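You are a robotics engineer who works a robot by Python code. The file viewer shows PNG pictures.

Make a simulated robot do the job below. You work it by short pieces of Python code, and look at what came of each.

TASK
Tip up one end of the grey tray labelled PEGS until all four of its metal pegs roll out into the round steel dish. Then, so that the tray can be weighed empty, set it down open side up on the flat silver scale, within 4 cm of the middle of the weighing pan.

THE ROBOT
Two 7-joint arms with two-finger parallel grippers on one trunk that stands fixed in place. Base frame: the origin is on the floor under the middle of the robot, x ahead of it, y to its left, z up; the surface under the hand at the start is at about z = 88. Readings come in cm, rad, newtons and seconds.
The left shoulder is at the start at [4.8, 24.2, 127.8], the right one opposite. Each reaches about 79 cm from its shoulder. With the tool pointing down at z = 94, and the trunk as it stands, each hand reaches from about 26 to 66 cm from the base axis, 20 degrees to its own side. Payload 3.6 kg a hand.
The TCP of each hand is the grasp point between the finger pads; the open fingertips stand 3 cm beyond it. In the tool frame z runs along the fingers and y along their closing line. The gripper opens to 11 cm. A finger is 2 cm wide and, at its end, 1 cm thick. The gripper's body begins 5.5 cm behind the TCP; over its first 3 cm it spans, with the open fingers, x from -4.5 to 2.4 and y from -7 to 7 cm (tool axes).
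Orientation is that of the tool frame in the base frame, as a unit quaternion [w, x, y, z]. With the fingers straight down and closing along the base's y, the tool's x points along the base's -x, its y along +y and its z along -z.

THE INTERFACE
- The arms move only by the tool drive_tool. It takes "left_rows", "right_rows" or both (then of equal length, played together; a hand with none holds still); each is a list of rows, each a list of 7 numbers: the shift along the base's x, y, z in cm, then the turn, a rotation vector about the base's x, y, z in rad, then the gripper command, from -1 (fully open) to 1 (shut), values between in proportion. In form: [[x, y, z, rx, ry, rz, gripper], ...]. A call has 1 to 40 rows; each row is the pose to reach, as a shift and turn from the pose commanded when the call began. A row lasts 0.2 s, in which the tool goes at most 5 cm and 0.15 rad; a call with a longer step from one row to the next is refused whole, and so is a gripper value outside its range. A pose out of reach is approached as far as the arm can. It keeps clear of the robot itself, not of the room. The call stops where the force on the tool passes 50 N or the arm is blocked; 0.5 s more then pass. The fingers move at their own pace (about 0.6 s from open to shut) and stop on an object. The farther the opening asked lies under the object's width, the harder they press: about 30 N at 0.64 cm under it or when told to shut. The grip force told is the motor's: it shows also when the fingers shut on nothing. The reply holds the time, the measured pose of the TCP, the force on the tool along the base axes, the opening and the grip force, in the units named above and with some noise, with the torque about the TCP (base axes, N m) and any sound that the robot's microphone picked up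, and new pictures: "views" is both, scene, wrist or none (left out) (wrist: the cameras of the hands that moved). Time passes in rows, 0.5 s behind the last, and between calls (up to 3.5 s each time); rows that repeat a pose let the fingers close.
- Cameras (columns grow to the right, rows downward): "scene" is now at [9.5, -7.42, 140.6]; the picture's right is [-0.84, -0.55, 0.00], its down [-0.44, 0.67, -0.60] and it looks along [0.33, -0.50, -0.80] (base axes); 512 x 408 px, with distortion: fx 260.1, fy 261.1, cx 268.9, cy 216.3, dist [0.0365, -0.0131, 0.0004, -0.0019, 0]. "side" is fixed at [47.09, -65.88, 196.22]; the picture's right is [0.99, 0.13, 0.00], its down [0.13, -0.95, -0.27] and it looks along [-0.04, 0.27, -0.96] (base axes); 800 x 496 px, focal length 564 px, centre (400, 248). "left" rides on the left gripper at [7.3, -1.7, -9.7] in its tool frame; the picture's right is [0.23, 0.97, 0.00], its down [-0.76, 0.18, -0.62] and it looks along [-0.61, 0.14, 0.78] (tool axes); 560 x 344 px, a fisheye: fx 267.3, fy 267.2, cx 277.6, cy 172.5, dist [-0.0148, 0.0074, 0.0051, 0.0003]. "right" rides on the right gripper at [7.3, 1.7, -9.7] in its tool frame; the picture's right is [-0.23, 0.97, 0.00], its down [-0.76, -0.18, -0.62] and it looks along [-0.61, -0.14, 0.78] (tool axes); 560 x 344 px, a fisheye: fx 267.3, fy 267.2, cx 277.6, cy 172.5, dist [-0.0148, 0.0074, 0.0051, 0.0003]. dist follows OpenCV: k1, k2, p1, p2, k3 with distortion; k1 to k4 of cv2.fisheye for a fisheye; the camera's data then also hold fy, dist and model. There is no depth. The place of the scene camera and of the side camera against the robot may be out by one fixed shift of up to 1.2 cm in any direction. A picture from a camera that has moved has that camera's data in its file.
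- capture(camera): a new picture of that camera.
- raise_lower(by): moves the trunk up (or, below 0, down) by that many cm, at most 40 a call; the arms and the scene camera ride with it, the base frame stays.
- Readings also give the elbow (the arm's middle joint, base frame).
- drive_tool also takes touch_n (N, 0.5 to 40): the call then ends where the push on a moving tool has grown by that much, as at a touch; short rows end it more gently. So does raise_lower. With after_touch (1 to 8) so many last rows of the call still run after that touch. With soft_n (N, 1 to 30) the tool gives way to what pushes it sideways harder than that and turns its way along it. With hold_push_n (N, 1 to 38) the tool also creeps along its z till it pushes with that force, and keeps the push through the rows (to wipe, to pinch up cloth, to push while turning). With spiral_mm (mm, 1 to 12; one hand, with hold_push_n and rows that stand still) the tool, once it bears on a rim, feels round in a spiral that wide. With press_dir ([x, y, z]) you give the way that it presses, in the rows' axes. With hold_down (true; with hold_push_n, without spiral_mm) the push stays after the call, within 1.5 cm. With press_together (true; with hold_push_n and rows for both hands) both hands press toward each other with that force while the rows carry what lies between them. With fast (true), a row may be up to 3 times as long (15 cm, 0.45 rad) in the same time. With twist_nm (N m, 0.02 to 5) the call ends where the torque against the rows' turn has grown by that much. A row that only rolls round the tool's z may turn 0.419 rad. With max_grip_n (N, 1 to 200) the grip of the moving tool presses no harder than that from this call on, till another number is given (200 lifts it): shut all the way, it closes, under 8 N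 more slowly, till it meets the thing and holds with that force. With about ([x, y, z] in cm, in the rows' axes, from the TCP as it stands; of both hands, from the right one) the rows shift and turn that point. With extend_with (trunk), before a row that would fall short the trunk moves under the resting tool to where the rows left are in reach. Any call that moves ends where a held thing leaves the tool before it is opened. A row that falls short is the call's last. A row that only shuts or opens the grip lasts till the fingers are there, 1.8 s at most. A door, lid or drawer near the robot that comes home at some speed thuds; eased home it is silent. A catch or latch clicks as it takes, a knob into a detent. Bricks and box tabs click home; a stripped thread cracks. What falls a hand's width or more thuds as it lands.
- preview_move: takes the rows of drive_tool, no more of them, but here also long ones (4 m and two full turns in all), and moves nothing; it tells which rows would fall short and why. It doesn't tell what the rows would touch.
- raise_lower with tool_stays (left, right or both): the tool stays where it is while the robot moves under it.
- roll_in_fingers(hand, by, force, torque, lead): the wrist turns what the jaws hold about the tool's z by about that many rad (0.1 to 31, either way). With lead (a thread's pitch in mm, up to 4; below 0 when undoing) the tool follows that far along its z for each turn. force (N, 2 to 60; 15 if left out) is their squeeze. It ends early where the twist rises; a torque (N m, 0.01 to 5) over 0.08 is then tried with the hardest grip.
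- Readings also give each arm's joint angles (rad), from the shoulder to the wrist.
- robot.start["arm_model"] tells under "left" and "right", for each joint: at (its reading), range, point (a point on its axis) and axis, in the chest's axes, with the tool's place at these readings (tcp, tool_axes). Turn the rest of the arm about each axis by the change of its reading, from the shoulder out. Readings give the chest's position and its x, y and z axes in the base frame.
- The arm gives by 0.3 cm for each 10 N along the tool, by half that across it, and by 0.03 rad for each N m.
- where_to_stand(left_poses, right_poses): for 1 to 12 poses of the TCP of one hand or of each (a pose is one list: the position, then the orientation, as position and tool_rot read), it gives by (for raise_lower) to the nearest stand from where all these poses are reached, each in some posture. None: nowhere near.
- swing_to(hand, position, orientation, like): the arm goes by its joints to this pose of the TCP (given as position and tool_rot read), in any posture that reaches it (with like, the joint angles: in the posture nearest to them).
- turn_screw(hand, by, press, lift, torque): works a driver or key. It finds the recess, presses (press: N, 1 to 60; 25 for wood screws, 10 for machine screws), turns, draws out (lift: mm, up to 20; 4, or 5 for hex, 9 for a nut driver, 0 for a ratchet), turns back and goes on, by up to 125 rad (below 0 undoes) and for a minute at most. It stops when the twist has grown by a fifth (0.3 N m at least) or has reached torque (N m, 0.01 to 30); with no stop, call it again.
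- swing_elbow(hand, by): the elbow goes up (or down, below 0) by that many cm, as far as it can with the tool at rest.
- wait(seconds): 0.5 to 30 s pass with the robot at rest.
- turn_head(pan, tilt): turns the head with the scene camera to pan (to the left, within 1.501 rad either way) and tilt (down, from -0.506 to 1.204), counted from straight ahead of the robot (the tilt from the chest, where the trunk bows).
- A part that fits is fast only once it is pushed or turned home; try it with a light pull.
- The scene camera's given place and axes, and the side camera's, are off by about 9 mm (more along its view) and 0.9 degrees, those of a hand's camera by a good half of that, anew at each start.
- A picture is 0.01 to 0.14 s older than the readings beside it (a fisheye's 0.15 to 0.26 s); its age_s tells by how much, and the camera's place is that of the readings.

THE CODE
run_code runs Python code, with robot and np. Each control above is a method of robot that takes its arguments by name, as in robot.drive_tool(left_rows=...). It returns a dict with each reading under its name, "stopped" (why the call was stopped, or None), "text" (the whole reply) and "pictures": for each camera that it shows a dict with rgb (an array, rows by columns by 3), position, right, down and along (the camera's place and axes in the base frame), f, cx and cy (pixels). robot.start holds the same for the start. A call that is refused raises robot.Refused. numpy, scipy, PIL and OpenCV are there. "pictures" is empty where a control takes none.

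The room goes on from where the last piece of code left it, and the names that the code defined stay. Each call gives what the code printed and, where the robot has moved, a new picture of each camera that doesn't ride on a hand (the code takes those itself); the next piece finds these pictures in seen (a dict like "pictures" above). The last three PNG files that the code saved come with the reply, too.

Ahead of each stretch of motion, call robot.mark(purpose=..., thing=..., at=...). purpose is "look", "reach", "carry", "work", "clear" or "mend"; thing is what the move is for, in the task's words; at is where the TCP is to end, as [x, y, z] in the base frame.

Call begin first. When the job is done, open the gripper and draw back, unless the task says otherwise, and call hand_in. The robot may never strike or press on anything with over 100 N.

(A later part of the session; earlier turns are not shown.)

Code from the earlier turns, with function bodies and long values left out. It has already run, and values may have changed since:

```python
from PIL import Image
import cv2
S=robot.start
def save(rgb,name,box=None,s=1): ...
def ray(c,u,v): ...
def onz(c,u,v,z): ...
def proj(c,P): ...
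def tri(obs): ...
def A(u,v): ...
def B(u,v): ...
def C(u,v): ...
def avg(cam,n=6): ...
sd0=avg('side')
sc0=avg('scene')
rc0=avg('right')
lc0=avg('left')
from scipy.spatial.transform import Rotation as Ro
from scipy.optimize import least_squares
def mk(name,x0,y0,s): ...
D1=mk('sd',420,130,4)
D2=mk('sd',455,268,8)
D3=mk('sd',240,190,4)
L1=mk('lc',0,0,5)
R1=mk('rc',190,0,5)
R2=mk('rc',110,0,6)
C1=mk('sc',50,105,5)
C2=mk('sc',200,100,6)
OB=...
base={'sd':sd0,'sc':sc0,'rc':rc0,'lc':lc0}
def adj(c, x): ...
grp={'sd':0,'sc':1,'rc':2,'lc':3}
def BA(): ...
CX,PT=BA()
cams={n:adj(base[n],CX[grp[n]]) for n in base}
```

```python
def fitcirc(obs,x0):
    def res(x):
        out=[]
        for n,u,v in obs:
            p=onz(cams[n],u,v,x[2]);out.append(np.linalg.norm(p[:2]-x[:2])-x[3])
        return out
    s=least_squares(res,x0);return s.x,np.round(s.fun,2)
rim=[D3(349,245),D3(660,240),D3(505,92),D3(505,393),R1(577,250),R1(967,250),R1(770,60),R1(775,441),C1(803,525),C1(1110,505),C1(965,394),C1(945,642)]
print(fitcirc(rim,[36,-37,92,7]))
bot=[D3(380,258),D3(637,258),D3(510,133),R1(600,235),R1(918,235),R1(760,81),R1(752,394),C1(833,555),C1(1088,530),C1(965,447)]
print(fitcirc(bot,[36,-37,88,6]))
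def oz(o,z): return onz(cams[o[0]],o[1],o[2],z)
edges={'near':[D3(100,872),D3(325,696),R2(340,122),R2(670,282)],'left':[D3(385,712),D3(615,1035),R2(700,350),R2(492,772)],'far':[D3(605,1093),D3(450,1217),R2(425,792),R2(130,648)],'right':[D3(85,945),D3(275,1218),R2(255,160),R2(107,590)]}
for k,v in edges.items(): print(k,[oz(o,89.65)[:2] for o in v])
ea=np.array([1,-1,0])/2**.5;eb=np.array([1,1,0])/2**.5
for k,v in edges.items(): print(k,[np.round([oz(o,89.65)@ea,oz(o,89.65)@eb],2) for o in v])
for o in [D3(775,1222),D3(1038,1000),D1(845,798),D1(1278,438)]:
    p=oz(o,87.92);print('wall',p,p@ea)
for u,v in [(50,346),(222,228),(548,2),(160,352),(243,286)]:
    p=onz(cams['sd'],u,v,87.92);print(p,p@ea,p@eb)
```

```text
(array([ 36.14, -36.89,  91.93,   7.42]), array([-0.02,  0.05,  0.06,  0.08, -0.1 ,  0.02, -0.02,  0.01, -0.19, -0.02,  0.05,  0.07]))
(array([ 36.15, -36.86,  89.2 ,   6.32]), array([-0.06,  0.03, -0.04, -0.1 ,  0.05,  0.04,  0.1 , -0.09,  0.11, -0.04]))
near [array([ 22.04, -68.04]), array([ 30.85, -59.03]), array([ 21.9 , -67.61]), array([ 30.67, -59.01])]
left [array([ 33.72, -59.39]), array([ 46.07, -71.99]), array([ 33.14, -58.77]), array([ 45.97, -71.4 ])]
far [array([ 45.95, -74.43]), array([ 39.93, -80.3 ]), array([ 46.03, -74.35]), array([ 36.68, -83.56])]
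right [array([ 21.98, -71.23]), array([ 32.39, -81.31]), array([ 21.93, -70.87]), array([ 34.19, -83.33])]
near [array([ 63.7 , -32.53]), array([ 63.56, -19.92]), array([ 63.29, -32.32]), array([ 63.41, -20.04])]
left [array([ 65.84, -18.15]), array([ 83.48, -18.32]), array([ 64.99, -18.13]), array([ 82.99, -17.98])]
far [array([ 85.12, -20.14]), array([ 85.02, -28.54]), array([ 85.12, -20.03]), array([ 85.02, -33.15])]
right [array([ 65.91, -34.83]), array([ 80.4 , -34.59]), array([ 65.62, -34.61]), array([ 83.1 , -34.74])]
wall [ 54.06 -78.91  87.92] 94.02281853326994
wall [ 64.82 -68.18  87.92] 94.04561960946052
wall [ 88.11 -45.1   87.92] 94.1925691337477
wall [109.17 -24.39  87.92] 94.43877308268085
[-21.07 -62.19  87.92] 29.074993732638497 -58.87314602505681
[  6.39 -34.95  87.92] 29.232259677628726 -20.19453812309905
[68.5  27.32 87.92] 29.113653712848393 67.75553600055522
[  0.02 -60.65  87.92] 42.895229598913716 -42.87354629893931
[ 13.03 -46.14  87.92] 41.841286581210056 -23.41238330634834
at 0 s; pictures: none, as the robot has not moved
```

```python
def q2R(q): return Ro.from_quat([q[1],q[2],q[3],q[0]])
def R2q(R): x,y,z,w=R.as_quat();return [w,x,y,z]
Rz=lambda d:Ro.from_euler('z',d,degrees=True)
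ZT=87.92
TC=np.array([67.03,-48.65,ZT]);TYAW=-27.2
HX,HY,HH=7.7,7.2,2.7
DISH=np.array([36.15,-36.88,91.93])
def grasp(al,xt=1.0,zt=1.2):
    a=np.radians(al);z=np.array([np.sin(a),0,-np.cos(a)]);y=np.array([0,1.,0]);x=np.cross(y,z)
    return np.array([xt,7.05,zt])-3*z,Ro.from_matrix(np.c_[x,y,z])
gp,gR=grasp(45)
def tool_of(Tp,TR): return Tp+TR.apply(gp),TR*gR
LIP=np.array([HX,-HY,HH])
def pour(th,uaz,phi,off,zlow):
    u=Rz(uaz).apply([1,0,0]);ax=np.cross([0,0,1],u)
    TR=Ro.from_rotvec(ax*np.radians(th))*Rz(uaz+phi)
    lip=DISH+u*off;lip[2]=zlow+max(0,HH*np.cos(np.radians(th)))
    return lip-TR.apply(LIP),TR
cur=(np.array(S['right_position']),q2R(S['right_tool_rot']))
def rows_of(poses,g,frm=None):
    p0,R0=frm or cur
    gs=g if hasattr(g,'__len__') else [g]*len(poses)
    return [[*map(float,p-p0),*map(float,(R*R0.inv()).as_rotvec()),float(k)] for (p,R),k in zip(poses,gs)]
SC=76*ea-26.4*eb+[0,0,89.65]
for uaz in (-75,-90,-105,-120):
    phi=40
    G=tool_of(TC,Rz(TYAW))
    P=[(G[0]+[-3,1.5,7],G[1]),G,(G[0]+[-1,0.5,7],G[1])]
    P+=[tool_of(*pour(th,uaz,phi,np.interp(th,[0,45,90],[2,2,-3]),np.interp(th,[0,45,90],[95,94,92.6]))) for th in (0,20,40,60,80,100,120,135,145,100,60)]
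    P+=[tool_of(SC+[0,0,6],Rz(-45)),tool_of(SC,Rz(-45))]
    pv=robot.preview_move(right_rows=rows_of(P,0))
    print(uaz,pv['text'])
    print([np.round(p-19*R.apply([0,0,1])).tolist() for p,R in P])
```

```text
-75 right hand would fall short: row 1, 2, 3, 4, 5, 9, 10, 11, 12, 13, 14 (row 1: joint 1, 2 at its end (1 is at the shoulder); short by 3.9 cm and 0.07 rad; another posture of the arm reaches the last pose; with extend_with the robot looks for a place from which the rows are in reach)
[[54.0, -34.0, 112.0], [57.0, -36.0, 105.0], [56.0, -35.0, 112.0], [27.0, -14.0, 112.0], [28.0, -21.0, 119.0], [31.0, -29.0, 124.0], [33.0, -37.0, 125.0], [35.0, -45.0, 122.0], [37.0, -53.0, 116.0], [39.0, -59.0, 108.0], [39.0, -62.0, 101.0], [40.0, -63.0, 96.0], [37.0, -53.0, 116.0], [33.0, -37.0, 125.0], [30.0, -57.0, 112.0], [30.0, -57.0, 106.0]]
-90 right hand would fall short: row 1, 2, 3, 4, 5, 12, 13 (row 1: joint 1, 2 at its end (1 is at the shoulder); short by 3.9 cm and 0.07 rad; another posture of the arm reaches the last pose; with extend_with the robot looks for a place from which the rows are in reach)
[[54.0, -34.0, 112.0], [57.0, -36.0, 105.0], [56.0, -35.0, 112.0], [33.0, -13.0, 112.0], [33.0, -19.0, 119.0], [33.0, -28.0, 124.0], [33.0, -36.0, 125.0], [33.0, -44.0, 122.0], [33.0, -52.0, 116.0], [33.0, -59.0, 108.0], [33.0, -62.0, 101.0], [33.0, -63.0, 96.0], [33.0, -52.0, 116.0], [33.0, -36.0, 125.0], [30.0, -57.0, 112.0], [30.0, -57.0, 106.0]]
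-105 right hand would fall short: row 1, 2, 3, 4, 5, 6 (row 1: joint 1, 2 at its end (1 is at the shoulder); short by 3.9 cm and 0.07 rad; another posture of the arm reaches the last pose; with extend_with the robot looks for a place from which the rows are in reach)
[[54.0, -34.0, 112.0], [57.0, -36.0, 105.0], [56.0, -35.0, 112.0], [39.0, -13.0, 112.0], [37.0, -19.0, 119.0], [35.0, -27.0, 124.0], [33.0, -35.0, 125.0], [31.0, -43.0, 122.0], [29.0, -51.0, 116.0], [27.0, -58.0, 108.0], [26.0, -61.0, 101.0], [26.0, -62.0, 96.0], [29.0, -51.0, 116.0], [33.0, -35.0, 125.0], [30.0, -57.0, 112.0], [30.0, -57.0, 106.0]]
-120 right hand would fall short: row 1, 2, 3, 4, 5, 6, 7 (row 1: joint 1, 2 at its end (1 is at the shoulder); short by 3.9 cm and 0.07 rad; another posture of the arm reaches the last pose; with extend_with the robot looks for a place from which the rows are in reach)
[[54.0, -34.0, 112.0], [57.0, -36.0, 105.0], [56.0, -35.0, 112.0], [45.0, -14.0, 112.0], [42.0, -20.0, 119.0], [38.0, -27.0, 124.0], [34.0, -35.0, 125.0], [30.0, -42.0, 122.0], [26.0, -49.0, 116.0], [22.0, -54.0, 108.0], [20.0, -57.0, 101.0], [20.0, -58.0, 96.0], [26.0, -49.0, 116.0], [34.0, -35.0, 125.0], [30.0, -57.0, 112.0], [30.0, -57.0, 106.0]]
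at 0 s; pictures: scene, side
```

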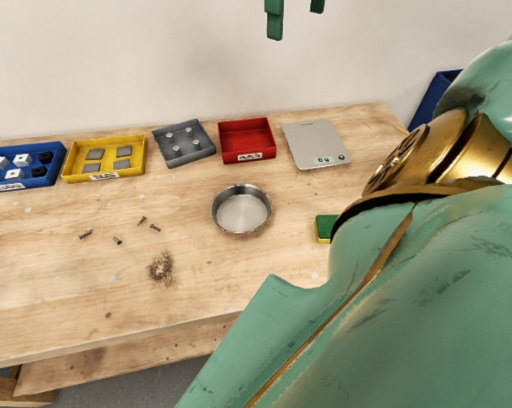

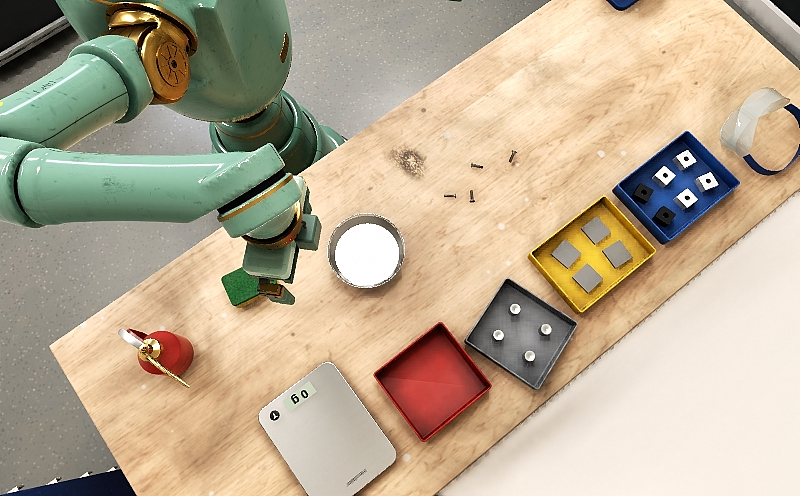

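```python
AM=S['arm_model']['right']
q0=np.array(AM['at']);RNG=np.array(AM['range']);PTS=np.array(AM['point']);AX=np.array(AM['axis']);AX=AX/np.linalg.norm(AX,axis=1)[:,None]
CH=(np.array(S['chest position']),np.array(S['chest axes']).T)
def rod(a,t):
    K=np.array([[0,-a[2],a[1]],[a[2],0,-a[0]],[-a[1],a[0],0]]);return np.eye(3)+np.sin(t)*K+(1-np.cos(t))*K@K
def fk(q,ch=None):
    t,R=ch or CH;t=t.copy();ps=[];axs=[]
    for i in range(7):
        ps.append(R@PTS[i]+t);axs.append(R@AX[i])
        Ri=rod(AX[i],q[i]-q0[i]);t=t+R@(PTS[i]-Ri@PTS[i]);R=R@Ri
    return R@np.array(AM['tcp'])+t,R@np.array(AM['tool_axes']).T,np.array(ps),np.array(axs)
def ik(p,Rt,q,ch=None,it=60):
    q=np.array(q,float);M=Rt.as_matrix()
    for _ in range(it):
        t,R,ps,axs=fk(q,ch)
        e=np.r_[(p-t)/30,Ro.from_matrix(M@R.T).as_rotvec()]
        n=np.linalg.norm(e)
        if n<1e-4:break
        J=np.r_[np.cross(axs,t-ps).T/30,axs.T]
        dq=J.T@np.linalg.solve(J@J.T+1e-3*np.eye(6),e*min(1,.4/n))
        q=np.clip(q+dq,RNG[:,0]+.05,RNG[:,1]-.05)
    return q,n
print(fk(q0)[0],fk(q0)[2])
G=tool_of(TC,Rz(TYAW));print(G[0],R2q(G[1]))
rs=np.random.RandomState(0)
def sols(P,n=40,ch=None):
    out=[]
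    for _ in range(n):
        q,e=ik(*P,rs.uniform(RNG[:,0],RNG[:,1]),ch)
        if e<2e-3: out.append(q)
    return sorted(out,key=lambda q:(q[5]>0,q[1]))
for name,P in [('grasp',G),('p0',tool_of(*pour(0,-95,40,2,95))),('p70',tool_of(*pour(70,-95,40,-1,93))),('p135',tool_of(*pour(135,-95,40,-3,92.6))),('scale',tool_of(SC,Rz(-45)))]:
    print(name)
    for q in sols(P): print(q,fk(q)[2][3],fk(q)[2][5])
```

```text
57.31 -35.72 104.68]
[ 0.97  0.01  0.63  0.67 -0.36 -0.8   0.35] [ 30.51 -26.23 110.15] [ 57.31 -35.72 104.68]
[ 0.94  0.06  0.46  0.67 -0.24 -0.84  0.44] [ 30.06 -27.33 109.67] [ 57.31 -35.72 104.68]
[ 0.93  0.08  0.41  0.67 -0.21 -0.85  0.47] [ 29.94 -27.65 109.57] [ 57.31 -35.72 104.68]
[ 0.93  0.08  0.41  0.67 -0.21 -0.85  0.47] [ 29.94 -27.67 109.56] [ 57.31 -35.72 104.68]
[ 0.91  0.15  0.18  0.67 -0.05 -0.88  0.59] [ 29.46 -29.32 109.32] [ 57.32 -35.72 104.68]
[ 0.9   0.18  0.09  0.67  0.   -0.89  0.64] [ 29.32 -29.94 109.32] [ 57.31 -35.72 104.68]
[ 0.92  0.31 -0.3   0.67  0.25 -0.91  0.84] [ 29.01 -32.76 110.02] [ 57.32 -35.72 104.68]
[ 1.5   0.4  -2.52  0.67  1.37 -0.46  1.6 ] [ 33.53 -34.68 121.16] [ 57.32 -35.71 104.68]
[ 1.1   0.5  -1.15  0.67  0.71 -0.83  1.21] [ 29.91 -36.64 113.96] [ 57.32 -35.72 104.68]
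[ 1.14  0.51 -1.29  0.67  0.78 -0.8   1.26] [ 30.21 -36.92 114.78] [ 57.32 -35.72 104.68]
[ 1.29  0.52 -1.76  0.67  1.   -0.69  1.41] [ 31.38 -37.04 117.48] [ 57.32 -35.72 104.68]
[ 1.21  0.52 -1.5   0.67  0.88 -0.76  1.33] [ 30.7  -37.12 115.98] [ 57.32 -35.72 104.68]
[ 1.36 -0.09  1.99  0.67  1.59  0.35  2.7 ] [ 34.53 -23.82 118.01] [ 57.31 -35.71 104.68]
[ 1.45 -0.04  2.3   0.67  1.3   0.22  2.75] [ 35.07 -25.05 119.84] [ 57.31 -35.71 104.68]
[1.49 0.01 2.51 0.67 0.94 0.14 2.95] [ 35.27 -26.18 120.84] [ 57.31 -35.71 104.67]
[ 0.9   0.19  0.05  0.67  2.7   0.89 -2.95] [ 29.26 -30.23 109.33] [ 57.31 -35.72 104.67]
[ 0.9   0.25 -0.11  0.67  2.8   0.91 -2.87] [ 29.09 -31.43 109.54] [ 57.31 -35.72 104.67]
[ 0.9   0.25 -0.13  0.67  2.81  0.91 -2.86] [ 29.07 -31.59 109.58] [ 57.31 -35.72 104.67]
[ 0.9   0.25 -0.13  0.67  2.81  0.91 -2.86] [ 29.07 -31.59 109.58] [ 57.31 -35.72 104.67]
[ 1.5   0.4  -2.52  0.67 -2.    0.46 -1.77] [ 33.53 -34.69 121.16] [ 57.31 -35.72 104.67]
[ 1.47  0.43 -2.39  0.67 -2.1   0.5  -1.82] [ 33.16 -35.32 120.65] [ 57.3  -35.72 104.67]
[ 1.47  0.43 -2.39  0.67 -2.1   0.5  -1.82] [ 33.16 -35.32 120.65] [ 57.31 -35.72 104.67]
[ 1.12  0.51 -1.23  0.67 -2.81  0.81 -2.32] [ 30.08 -36.83 114.46] [ 57.31 -35.72 104.67]
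[ 1.12  0.51 -1.23  0.67 -2.81  0.81 -2.32] [ 30.08 -36.83 114.46] [ 57.31 -35.72 104.67]
[ 1.12  0.51 -1.23  0.67 -2.81  0.81 -2.32] [ 30.08 -36.83 114.46] [ 57.31 -35.72 104.67]
[ 1.12  0.51 -1.23  0.67 -2.81  0.81 -2.32] [ 30.08 -36.83 114.46] [ 57.31 -35.72 104.67]
[ 1.12  0.51 -1.23  0.67 -2.81  0.81 -2.32] [ 30.08 -36.83 114.46] [ 57.31 -35.72 104.67]
p0
[ 0.12 -0.35 -0.17  2.05 -0.38 -1.93  1.38] [  8.92 -12.94  98.98] [ 34.9  -12.47 111.76]
[ 0.12 -0.35 -0.17  2.05 -0.38 -1.93  1.38] [  8.92 -12.94  98.98] [ 34.9  -12.47 111.76]
[ 0.13 -0.32 -0.19  2.05 -0.34 -1.97  1.42] [  9.12 -13.91  98.65] [ 34.9  -12.46 111.76]
[ 0.17 -0.15 -0.3   2.05 -0.1  -2.2   1.66] [ 10.4  -18.64  97.62] [ 34.9  -12.46 111.76]
[ 0.28  0.11 -0.49  2.05  0.42 -2.6   2.18] [ 13.55 -26.32  97.95] [ 34.9  -12.46 111.76]
[ 1.16  0.64 -1.58  2.05  1.77 -2.81 -2.76] [ 28.48 -40.45 115.48] [ 34.89 -12.46 111.75]
[ 1.9   0.3  -2.47  2.05 -2.62  1.77 -0.86] [ 34.74 -31.68 133.42] [ 34.89 -12.47 111.76]
[ 1.79  0.42 -2.32  2.05 -2.81  1.98 -1.05] [ 34.17 -34.91 130.04] [ 34.89 -12.47 111.76]
[ 1.79  0.42 -2.32  2.05 -2.81  1.98 -1.05] [ 34.17 -34.91 130.04] [ 34.89 -12.47 111.76]
p70
[ 0.37  0.29  0.43  2.21  2.15 -2.78  2.68] [ 15.78 -34.24 100.4 ] [ 32.5  -39.81 123.37]
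[ 0.35  0.32  0.41  2.21  2.09 -2.69  2.63] [ 15.29 -35.14 100.56] [ 32.5  -39.81 123.37]
[ 0.3   0.43  0.36  2.21  1.98 -2.44  2.51] [ 13.72 -38.16 101.4 ] [ 32.5  -39.81 123.37]
[ 0.29  0.47  0.34  2.21  1.95 -2.38  2.48] [ 13.27 -39.06 101.74] [ 32.5  -39.81 123.37]
[ 0.13  0.96  0.15  2.21  1.79 -1.63  2.28] [  8.59 -49.9  110.53] [ 32.5  -39.82 123.37]
[ 0.57  1.54 -0.64  2.21  1.74 -0.88  2.13] [  8.22 -55.25 126.57] [ 32.5  -39.82 123.37]
[ 0.8   1.54 -0.87  2.21  1.74 -0.86  2.13] [  8.26 -55.26 126.87] [ 32.5  -39.82 123.37]
[ 1.93  1.55 -2.02  2.21  1.74 -0.83  2.12] [  8.39 -55.26 127.67] [ 32.5  -39.82 123.37]
[-0.24  1.88 -0.02  2.21  1.79 -0.46  2.  ] [ 10.54 -53.89 135.93] [ 32.5  -39.82 123.37]
[-0.3   2.19 -0.15  2.21  2.51 -0.1   1.23] [ 14.04 -49.87 143.27] [ 32.5  -39.82 123.37]
[-0.32  2.26 -0.18  2.21 -2.81 -0.09  0.29] [ 14.97 -48.63 144.66] [ 32.5  -39.82 123.36]
[-0.36  2.37 -0.22  2.21 -1.95 -0.19 -0.47] [ 16.59 -46.36 146.65] [ 32.49 -39.82 123.36]
[-0.4   2.51 -0.27  2.21 -1.66 -0.36 -0.62] [ 18.64 -43.3  148.54] [ 32.49 -39.82 123.36]
[-0.4   2.52 -0.28  2.21 -1.64 -0.37 -0.62] [ 18.8  -43.06 148.66] [ 32.49 -39.82 123.36]
[ 2.23 -0.24  2.33  2.21  1.35  1.66  2.  ] [ 31.67 -18.74 143.2 ] [ 32.5  -39.82 123.37]
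[ 2.41  1.54 -2.52  2.21 -1.82  0.8  -1.44] [  8.48 -55.25 128.2 ] [ 32.49 -39.82 123.36]
[ 0.86  1.54 -0.94  2.21 -1.85  0.86 -1.46] [  8.26 -55.26 126.93] [ 32.49 -39.82 123.36]
[ 1.74  1.55 -1.83  2.21 -1.83  0.83 -1.45] [  8.36 -55.26 127.54] [ 32.49 -39.82 123.36]
[ 1.6   1.55 -1.69  2.21 -1.84  0.84 -1.45] [  8.35 -55.26 127.45] [ 32.49 -39.82 123.36]
[-1.02  1.6   0.93  2.21 -1.83  0.82 -1.45] [  8.41 -55.26 127.83] [ 32.49 -39.82 123.36]
[-0.24  1.8   0.02  2.21 -1.65  0.55 -1.38] [  9.86 -54.49 133.89] [ 32.49 -39.82 123.36]
[-0.3   2.18 -0.15  2.21 -0.78  0.11 -1.87] [ 13.9  -50.05 143.06] [ 32.49 -39.81 123.36]
[-0.3   2.19 -0.15  2.21 -0.64  0.1  -2.  ] [ 14.09 -49.79 143.37] [ 32.49 -39.81 123.36]
[-0.33  2.3  -0.19  2.21  0.73  0.11  2.95] [ 15.53 -47.86 145.41] [ 32.5  -39.81 123.37]
p135
[ 0.35  0.39  0.9   1.19  2.78 -2.55  2.26] [ 13.99 -38.23 101.52] [ 30.56 -61.97 101.2 ]
[ 0.26  0.47  0.76  1.19  2.77 -2.32  2.06] [ 11.65 -40.06 101.86] [ 30.57 -61.97 101.2 ]
[ 1.52  1.27 -2.52  1.19 -1.76 -1.89  0.71] [ 15.18 -53.46 124.2 ] [ 30.57 -61.97 101.19]
[ 1.51  1.27 -2.52  1.19 -1.76 -1.89  0.71] [ 15.18 -53.46 124.2 ] [ 30.57 -61.97 101.19]
[ 0.7   1.36 -1.38  1.19 -2.18 -1.71  0.82] [ 10.69 -54.04 120.7 ] [ 30.56 -61.97 101.19]
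[ 0.98  1.36 -1.75  1.19 -2.07 -1.75  0.78] [ 11.81 -54.04 121.78] [ 30.56 -61.97 101.19]
[ 0.27  0.45  0.79  1.19 -2.15  2.36 -2.81] [ 12.13 -39.64 101.73] [ 30.56 -61.96 101.2 ]
[ 0.25  0.48  0.75  1.19 -2.05  2.3  -2.78] [ 11.42 -40.24 101.91] [ 30.56 -61.96 101.2 ]
[ 0.23  0.49  0.73  1.19 -2.01  2.27 -2.77] [ 11.08 -40.55 102.02] [ 30.56 -61.96 101.2 ]
[ 0.21  0.51  0.69  1.19 -1.93  2.22 -2.75] [ 10.52 -41.09 102.24] [ 30.56 -61.96 101.2 ]
[ 0.01  0.83  0.26  1.19 -1.17  1.79 -2.76] [  6.14 -47.63 107.28] [ 30.56 -61.96 101.2 ]
[-0.03  1.    0.01  1.19 -0.83  1.67 -2.88] [  5.86 -50.42 110.95] [ 30.56 -61.96 101.2 ]
[ 1.52  1.27 -2.52  1.19  0.17  1.89  2.64] [ 15.17 -53.47 124.2 ] [ 30.56 -61.97 101.2 ]
[ 1.52  1.27 -2.52  1.19  0.17  1.89  2.64] [ 15.17 -53.47 124.2 ] [ 30.56 -61.97 101.2 ]
[ 0.57  1.35 -1.21  1.19 -0.13  1.69  2.95] [ 10.17 -54.   120.16] [ 30.56 -61.97 101.2 ]
scale
[ 0.87  0.04  1.5   1.57  0.15 -1.29 -0.53] [ 27.12 -28.3  106.35] [ 29.77 -57.13 106.41]
[ 0.71  0.07  1.33  1.57  0.25 -1.33 -0.32] [ 23.56 -29.02 103.33] [ 29.77 -57.13 106.41]
[ 1.39  0.15  2.05  1.57 -0.12 -1.07 -1.25] [ 33.95 -31.4  119.  ] [ 29.77 -57.13 106.41]
[ 0.04  0.52  0.62  1.57  0.61 -1.25  0.6 ] [  6.21 -41.01 101.6 ] [ 29.78 -57.13 106.41]
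[ 1.83  1.51 -2.52  1.57  0.53 -0.68  2.01] [  8.83 -55.16 126.3 ] [ 29.78 -57.12 106.41]
[ 1.83  1.51 -2.52  1.57  0.53 -0.68  2.01] [  8.83 -55.16 126.3 ] [ 29.78 -57.12 106.41]
[ 0.45  1.53 -1.06  1.57  0.57 -0.71  1.9 ] [  7.55 -55.19 124.86] [ 29.78 -57.12 106.41]
[ 0.85  1.53 -1.49  1.57  0.56 -0.7   1.93] [  7.86 -55.2  125.23] [ 29.78 -57.12 106.41]
[1.   0.04 1.64 1.57 2.53 1.25 1.75] [ 29.46 -28.29 109.06] [ 29.78 -57.12 106.41]
[0.76 0.06 1.38 1.57 2.62 1.32 2.02] [ 24.7  -28.7  104.18] [ 29.78 -57.12 106.41]
[0.44 0.17 1.05 1.57 2.78 1.35 2.41] [ 16.95 -31.93 100.14] [ 29.78 -57.12 106.41]
[0.38 0.21 0.99 1.57 2.81 1.35 2.49] [ 15.3  -32.94  99.78] [ 29.78 -57.12 106.41]
[1.75 0.42 2.42 1.57 2.48 0.83 0.8 ] [ 32.61 -38.6  128.48] [ 29.78 -57.13 106.41]
[1.83 0.51 2.52 1.57 2.52 0.77 0.64] [ 31.14 -40.96 130.39] [ 29.77 -57.13 106.42]
at 0 s; pictures: none, as the robot has not moved
```

```python
print(pv.keys())
def plan(u0,u1,phi=40,pre=None,syaw=-45):
    G=tool_of(TC,Rz(TYAW))
    P=list(pre or [])
    P+=[(G[0]+[-4,2,6],G[1]),G,(G[0]+[-1,0.5,7],G[1])]
    P+=[tool_of(*pour(th,np.interp(th,[20,110],[u0,u1]),phi,np.interp(th,[0,45,90],[2,2,-3]),np.interp(th,[0,45,90],[95,94,92.6]))) for th in (0,20,40,60,80,100,120,135,145,120,100,60)]
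    P+=[tool_of(SC+[0,0,6],Rz(syaw)),tool_of(SC,Rz(syaw))]
    return P
def lerp(A,B,t): return A[0]+(B[0]-A[0])*t, Ro.from_rotvec((B[1]*A[1].inv()).as_rotvec()*t)*A[1]
for via in ([40,-46,110],[36,-44,105],[45,-42,105],[50,-44,108]):
  for tt in (0.3,0.8):
    pre=[(np.array(via,float),lerp(cur,G,tt)[1])]
    for u0,u1 in [(-67,-110),(-85,-110)]:
        pv=robot.preview_move(right_rows=rows_of(plan(u0,u1,pre=pre),0))
        print(via,tt,u0,u1,pv['text'][:190])
```

```text
dict_keys(['stopped', 'text', 'right hand would fall short', 'pictures'])
[40, -46, 110] 0.3 -67 -110 right hand would fall short: row 2, 3, 4, 5, 6, 7 (row 2: joint 1, 2 at its end (1 is at the shoulder); short by 4.1 cm and 0.087 rad; another posture of the arm reaches the last pose; with 
[40, -46, 110] 0.3 -85 -110 right hand would fall short: row 2, 3, 4, 5, 6 (row 2: joint 1, 2 at its end (1 is at the shoulder); short by 4.1 cm and 0.087 rad; another posture of the arm reaches the last pose; with ext
[40, -46, 110] 0.8 -67 -110 right hand would fall short: row 6, 7 (row 6: joint 4 at its end (1 is at the shoulder); short by 3.0 cm and 0.209 rad; another posture of the arm reaches the last pose; with extend_with the
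[40, -46, 110] 0.8 -85 -110 right hand would fall short: row 7, 8, 9, 10, 11, 12, 13 (row 7: the arm would meet the robot's body; short by 4.3 cm and 0.297 rad; another posture of the arm reaches the last pose; with ex
[36, -44, 105] 0.3 -67 -110 right hand would fall short: row 6, 7 (row 6: joint 4 at its end (1 is at the shoulder); short by 2.9 cm and 0.209 rad; another posture of the arm reaches the last pose; with extend_with the
[36, -44, 105] 0.3 -85 -110 right hand would fall short: row 7, 8, 9, 10, 11, 12, 13 (row 7: the arm would meet the robot's body; short by 4.9 cm and 0.349 rad; another posture of the arm reaches the last pose; with ex
[36, -44, 105] 0.8 -67 -110 right hand would fall short: row 6, 7 (row 6: joint 4 at its end (1 is at the shoulder); short by 2.9 cm and 0.209 rad; another posture of the arm reaches the last pose; with extend_with the
[36, -44, 105] 0.8 -85 -110 right hand would fall short: row 7, 8, 9, 10, 11, 12, 13, 14, 15, 16, 17 (row 7: the arm would meet the robot's body; short by 3.7 cm and 0.262 rad; another posture of the arm reaches the la
[45, -42, 105] 0.3 -67 -110 right hand would fall short: row 2, 3, 4, 5, 6, 7 (row 2: joint 1, 2 at its end (1 is at the shoulder); short by 4.2 cm and 0.122 rad; another posture of the arm reaches the last pose; with 
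[45, -42, 105] 0.3 -85 -110 right hand would fall short: row 2, 3, 4, 5, 6 (row 2: joint 1, 2 at its end (1 is at the shoulder); short by 4.2 cm and 0.122 rad; another posture of the arm reaches the last pose; with ext
[45, -42, 105] 0.8 -67 -110 right hand would fall short: row 6, 7 (row 6: joint 4 at its end (1 is at the shoulder); short by 3.0 cm and 0.209 rad; another posture of the arm reaches the last pose; with extend_with the
[45, -42, 105] 0.8 -85 -110 right hand would fall short: row 7, 8, 9, 10, 11, 12, 13 (row 7: the arm would meet the robot's body; short by 4.4 cm and 0.297 rad; another posture of the arm reaches the last pose; with ex
[50, -44, 108] 0.3 -67 -110 right hand would fall short: row 2, 3, 4, 5, 6, 7 (row 2: joint 1, 2 at its end (1 is at the shoulder); short by 3.9 cm and 0.122 rad; another posture of the arm reaches the last pose; with 
[50, -44, 108] 0.3 -85 -110 right hand would fall short: row 2, 3, 4, 5, 6 (row 2: joint 1, 2 at its end (1 is at the shoulder); short by 3.9 cm and 0.122 rad; another posture of the arm reaches the last pose; with ext
[50, -44, 108] 0.8 -67 -110 right hand would fall short: row 2, 3, 4, 5, 6, 7 (row 2: joint 1, 2 at its end (1 is at the shoulder); short by 4.1 cm and 0.035 rad; another posture of the arm reaches the last pose; with 
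[50, -44, 108] 0.8 -85 -110 right hand would fall short: row 2, 3, 4, 5, 6 (row 2: joint 1, 2 at its end (1 is at the shoulder); short by 4.1 cm and 0.035 rad; another posture of the arm reaches the last pose; with ext
at 0 s; pictures: scene, side
```

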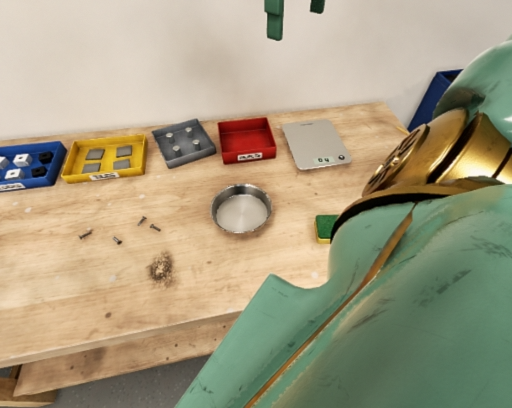

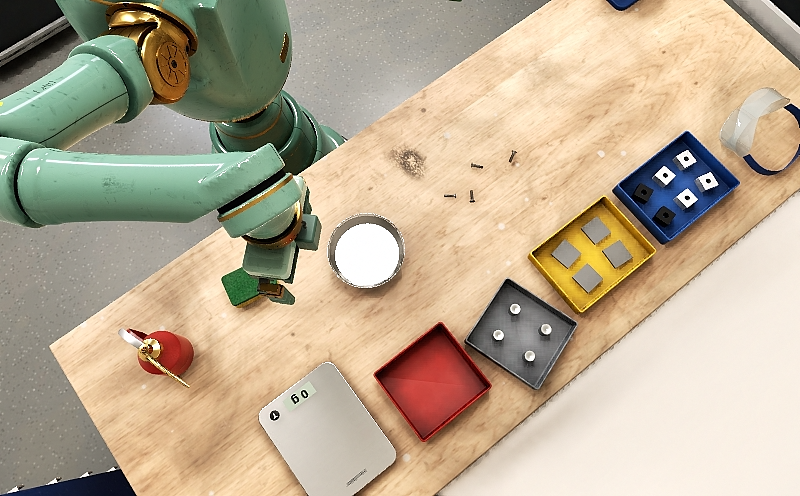

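```python
pre=[(np.array([40,-45,109.]),lerp(cur,G,.8)[1])]
import time
t0=time.time()
for dz in (6,12,18,24):
    for u0,u1 in [(-67,-110),(-67,-90),(-90,-110),(-110,-110),(-67,-67)]:
        P=plan(u0,u1,pre=pre)
        P=[(p-[0,0,dz*(i>=4)],R) for i,(p,R) in enumerate(P)]
        pv=robot.preview_move(right_rows=rows_of(P,0))
        print(dz,u0,u1,pv['text'][:170])
print(time.time()-t0)
```

```text
6 -67 -110 every row is in reach
6 -67 -90 right hand would fall short: row 13 (row 13: joint 5 at its end (1 is at the shoulder); short by 2.0 cm and 0.14 rad; another posture of the arm reaches the last pose; wi
6 -90 -110 every row is in reach
6 -110 -110 every row is in reach
6 -67 -67 right hand would fall short: row 11, 12, 13, 14 (row 11: joint 5 at its end (1 is at the shoulder); short by 1.6 cm and 0.105 rad; another posture of the arm reaches the 
12 -67 -110 every row is in reach
12 -67 -90 right hand would fall short: row 12, 13, 14 (row 12: joint 5 at its end (1 is at the shoulder); short by 0.6 cm and 0.035 rad; another posture of the arm reaches the last
12 -90 -110 every row is in reach
12 -110 -110 every row is in reach
12 -67 -67 right hand would fall short: row 11, 12, 13, 14, 15, 16, 17, 18 (row 11: joint 5 at its end (1 is at the shoulder); short by 0.6 cm and 0.035 rad; another posture of the 
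18 -67 -110 right hand would fall short: row 13, 14 (row 13: joint 5 at its end (1 is at the shoulder); short by 2.8 cm and 0.192 rad; another posture of the arm reaches the last pos
18 -67 -90 right hand would fall short: row 12, 13, 14 (row 12: joint 5 at its end (1 is at the shoulder); short by 3.1 cm and 0.192 rad; another posture of the arm reaches the last
18 -90 -110 right hand would fall short: row 13, 14 (row 13: joint 5 at its end (1 is at the shoulder); short by 2.8 cm and 0.192 rad; another posture of the arm reaches the last pos
18 -110 -110 right hand would fall short: row 13, 14 (row 13: the arm is stretched; short by 2.8 cm and 0.192 rad; another posture of the arm reaches the last pose; with extend_with t
18 -67 -67 right hand would fall short: row 11, 12, 13, 14 (row 11: joint 5 at its end (1 is at the shoulder); short by 1.7 cm and 0.087 rad; another posture of the arm reaches the 
24 -67 -110 right hand would fall short: row 12, 13, 14, 18 (row 12: joint 5 at its end (1 is at the shoulder); short by 2.9 cm and 0.209 rad; the last pose is in reach with the trun
24 -67 -90 right hand would fall short: row 11, 12, 13, 14, 18 (row 11: joint 5 at its end (1 is at the shoulder); short by 1.5 cm and 0.087 rad; the last pose is in reach with the 
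24 -90 -110 right hand would fall short: row 12, 13, 14, 18 (row 12: the arm is stretched; short by 2.9 cm and 0.209 rad; the last pose is in reach with the trunk moved by -10.0 cm; 
24 -110 -110 right hand would fall short: row 12, 13, 14, 18 (row 12: the arm is stretched; short by 2.8 cm and 0.192 rad; the last pose is in reach with the trunk moved by -10.0 cm; 
24 -67 -67 right hand would fall short: row 11, 12, 13, 14, 15, 18 (row 11: the arm is stretched; short by 3.7 cm and 0.244 rad; the last pose is in reach with the trunk moved by -1
9.41462779045105
at 0 s; pictures: scene, side
```

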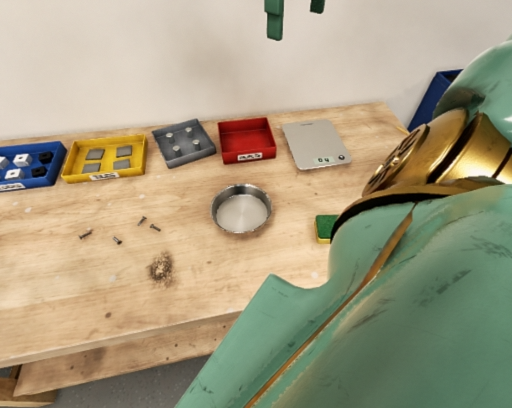

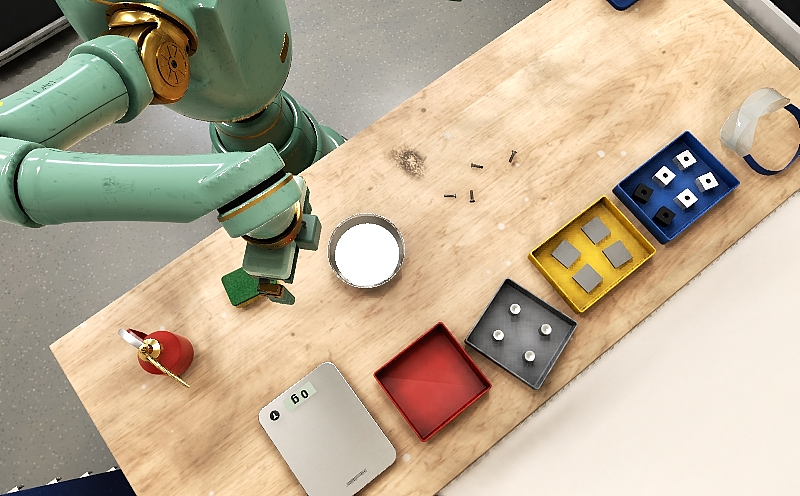

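```python
from scipy.interpolate import CubicSpline, PchipInterpolator
def gcmd(gap): return 1-2*gap/11
def dense(fn,v=3.5,w=0.1,ramp=2.5,N=300):
    s=np.linspace(0,1,N+1);P=[fn(t) for t in s]
    c=np.r_[0,np.cumsum([max(np.linalg.norm(b[0]-a[0])/v,(b[1]*a[1].inv()).magnitude()/w,1e-9) for a,b in zip(P,P[1:])])]
    n=int(np.ceil(c[-1]))
    while True:
        k=np.arange(n);sp=np.minimum(1,np.minimum(k+1,n-k)/ramp)
        if sp.sum()>=c[-1]:break
        n+=1
    ts=np.interp(np.cumsum(sp)/sp.sum()*c[-1],c,s)
    return [fn(t) for t in ts],ts
Xt=Rz(TYAW).apply([1,0,0]);Yt=Rz(TYAW).apply([0,1,0])
PRE=(G[0]-4*Xt+[0,0,4.5],G[1])
def bez(pts,t):
    pts=[np.array(p,float) for p in pts]
    while len(pts)>1: pts=[a+(b-a)*t for a,b in zip(pts,pts[1:])]
    return pts[0]
for ctrl in ([42,-45,104],[38,-46,103],[35,-46,101],[32,-46,99]):
    fn=lambda t:(bez([cur[0],ctrl,PRE[0]],t),lerp(cur,G,np.sin(min(1,t/.7)*np.pi/2))[1])
    P,ts=dense(fn)
    Q=plan(-110,-110)[1:]
    Q=[(p-[0,0,8*(i>=2)],R) for i,(p,R) in enumerate(Q)]
    print(ctrl,len(P),robot.preview_move(right_rows=rows_of(P+Q,0))['text'][:200])
print(PRE[0])
```

```text
[42, -45, 104] 18 every row is in reach
[38, -46, 103] 18 every row is in reach
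[35, -46, 101] 18 every row is in reach
[32, -46, 99] 19 every row is in reach
[ 65.7  -40.04  95.74]
at 0 s; pictures: scene, side
```

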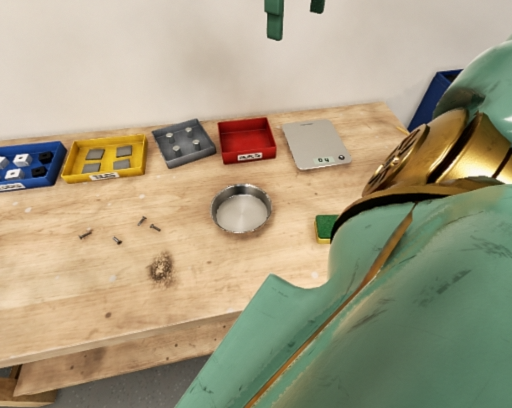

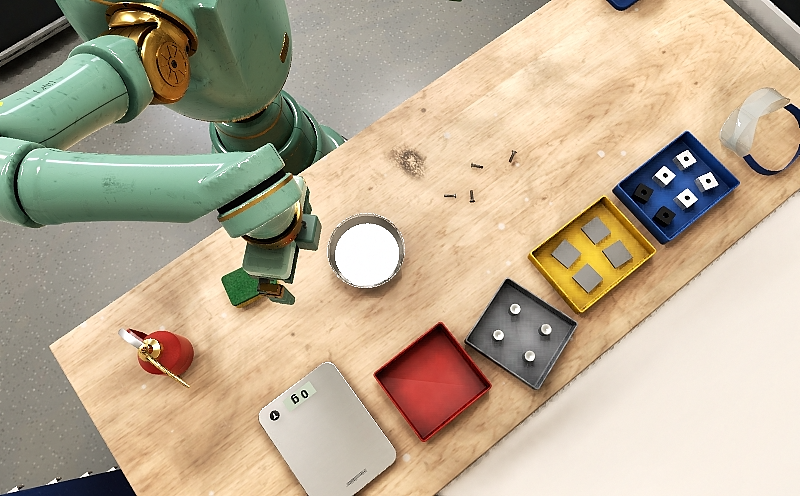

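```python
fn=lambda t:(bez([cur[0],[40,-45.5,103.5],PRE[0]],t),lerp(cur,G,np.sin(min(1,t/.7)*np.pi/2))[1])
P,ts=dense(fn)
gs=np.interp(ts,[0,.25,.85,1],[-1,-1,gcmd(2.6),gcmd(2.6)])
rows=rows_of(P,gs)
pv=robot.preview_move(right_rows=rows);print(pv['text'])
def meas(r): return np.array(r['right_position']),q2R(r['right_tool_rot'])
if 'every row' in pv['text']:
    robot.mark(purpose='reach',thing='grey tray labelled PEGS',at=G[0].tolist())
    r=robot.drive_tool(right_rows=rows);print(r['text'])
    cur=P[-1]
    rc1=avg('right',4);save(rc1['rgb'],'a.png',None,2.5)
    sc1=avg('scene',4);save(sc1['rgb'],'b.png',(70,40,290,230),5)
```

```text
every row is in reach
clock: 4.1
left_position: [47.15, -1.75, 131.22]
left_tool_rot: [0.0, 0.0, 1.0, 0.0]
left_wrist_force: [0.8, -0.9, -0.4]
left_moment: [0.0, -0.04, -0.04]
left_finger_gap: 10.99
left_gripper_force: 0.0
left_joint angles: [2.176, 0.021, -1.641, 1.079, 2.847, -2.204, 1.869]
left_elbow: [31.86, 21.82, 143.7]
right_position: [65.86, -39.86, 95.73]
right_tool_rot: [0.372, 0.217, 0.898, -0.088]
right_wrist_force: [0.9, -0.9, 0.3]
right_moment: [0.01, 0.03, -0.03]
right_finger_gap: 2.6
right_gripper_force: 0.1
right_joint angles: [0.862, 0.588, -0.709, 1.173, 0.613, -1.241, 1.255]
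right_elbow: [25.39, -39.8, 110.42]
right joints allow a turn about the tool's z of: [4.712, -5.061]
trunk travel left (down, up): [-39.3, 37.0]
chest position: [2.88, 0.02, 128.09]
chest axes: [[0.997, 0.0, -0.0776], [0.0, 1.0, 0.0002], [0.0776, -0.0002, 0.997]]
head pan, tilt: [-0.99, 0.932]
at 4 s; pictures: scene, side, a.png, b.png
```

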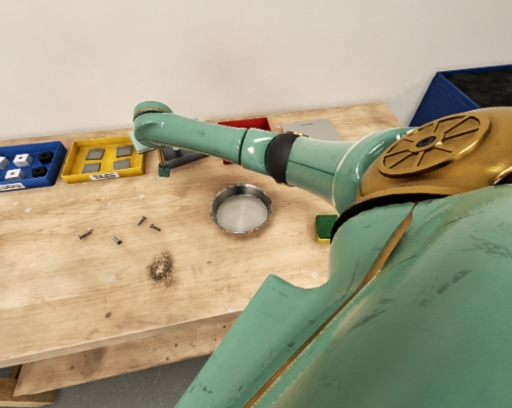

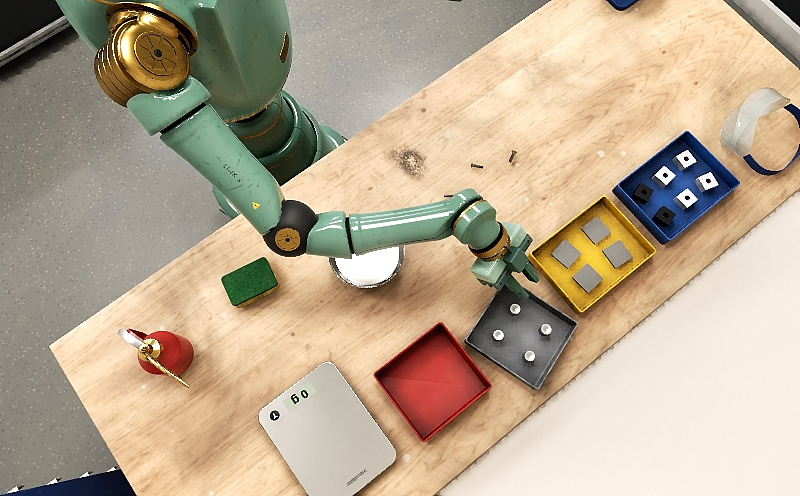

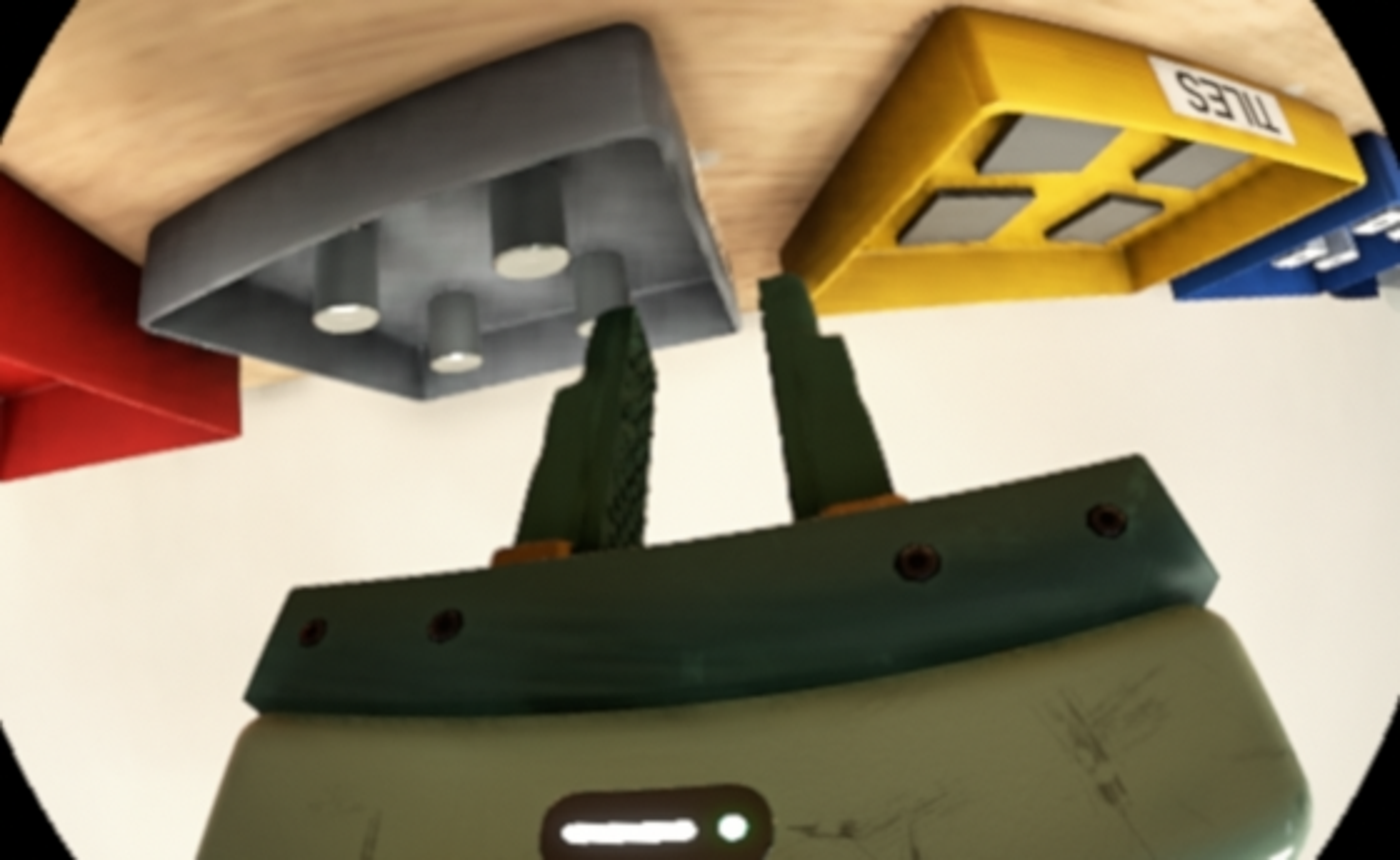

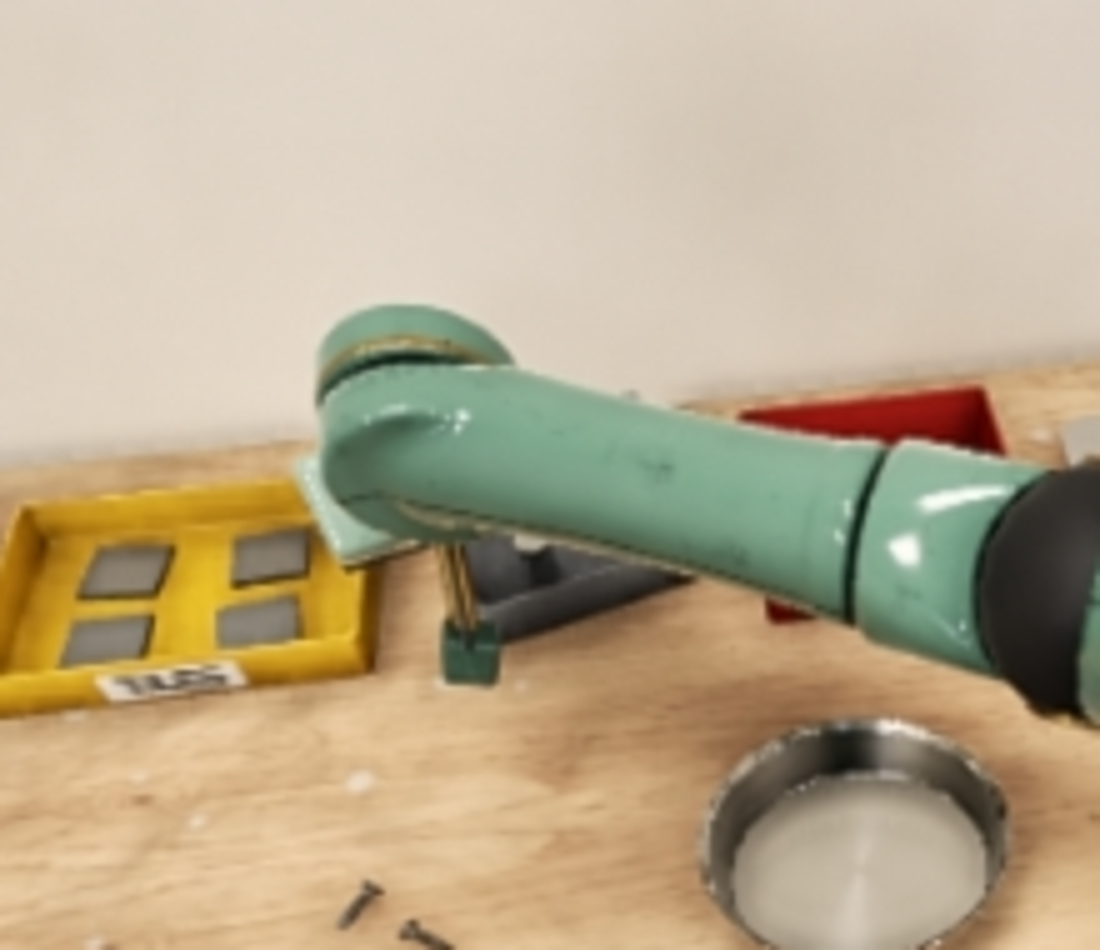

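```python
def trayedges(Tp,TR):
    c=[(-HX,HY),(HX,HY),(HX,-HY),(-HX,-HY)];E=[]
    for i in range(4):
        a,b=c[i],c[(i+1)%4]
        E+=[((*a,HH),(*b,HH)),((*a,0),(*b,0)),((*a,0),(*a,HH))]
    return [Tp+TR.apply(np.linspace(a,b,20)) for a,b in E]
def overlay(c,lines,name,s=2.5,box=None,col=(255,0,255)):
    im=cv2.resize(np.asarray(c['rgb']).astype(np.uint8),None,fx=s,fy=s,interpolation=cv2.INTER_CUBIC)
    for L in lines:
        uv=(proj(c,L)+.5)*s-.5
        cv2.polylines(im,[np.round(uv*16).astype(np.int32)],False,col,1,cv2.LINE_AA,4)
    if box: im=im[int(box[1]*s):int(box[3]*s),int(box[0]*s):int(box[2]*s)]
    Image.fromarray(im).save(name)
def circ(c,r): 
    t=np.linspace(0,2*np.pi,60);return np.c_[c[0]+r*np.cos(t),c[1]+r*np.sin(t),np.full(60,c[2])]
c1=adj(rc1,CX[2])
M=meas(r)
def fing(M,gap): return [M[0]+M[1].apply(np.array([[1,s*gap/2,-3],[1,s*gap/2,3],[-1,s*gap/2,3],[-1,s*gap/2,-3]])) for s in (1,-1)]
overlay(c1,trayedges(TC,Rz(TYAW))+[circ(PT[k],1) for k in ('p1','p2','p3','p4')]+fing(M,2.6),'a.png',4.5,(40,0,370,230))
print(M[0]-cur[0],np.degrees((M[1]*cur[1].inv()).as_rotvec()))
print(M[1].inv().apply(rc1['position']-M[0]),cur[1].inv().apply(rc1['position']-cur[0]))
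print(robot.capture(camera='right')['text'])
```

```text
[ 0.16  0.18 -0.01] [ 0.19 -0.05  0.11]
[ 7.36  1.56 -9.7 ] [ 7.31  1.77 -9.66]
taken
at 4 s; pictures: a.png
```

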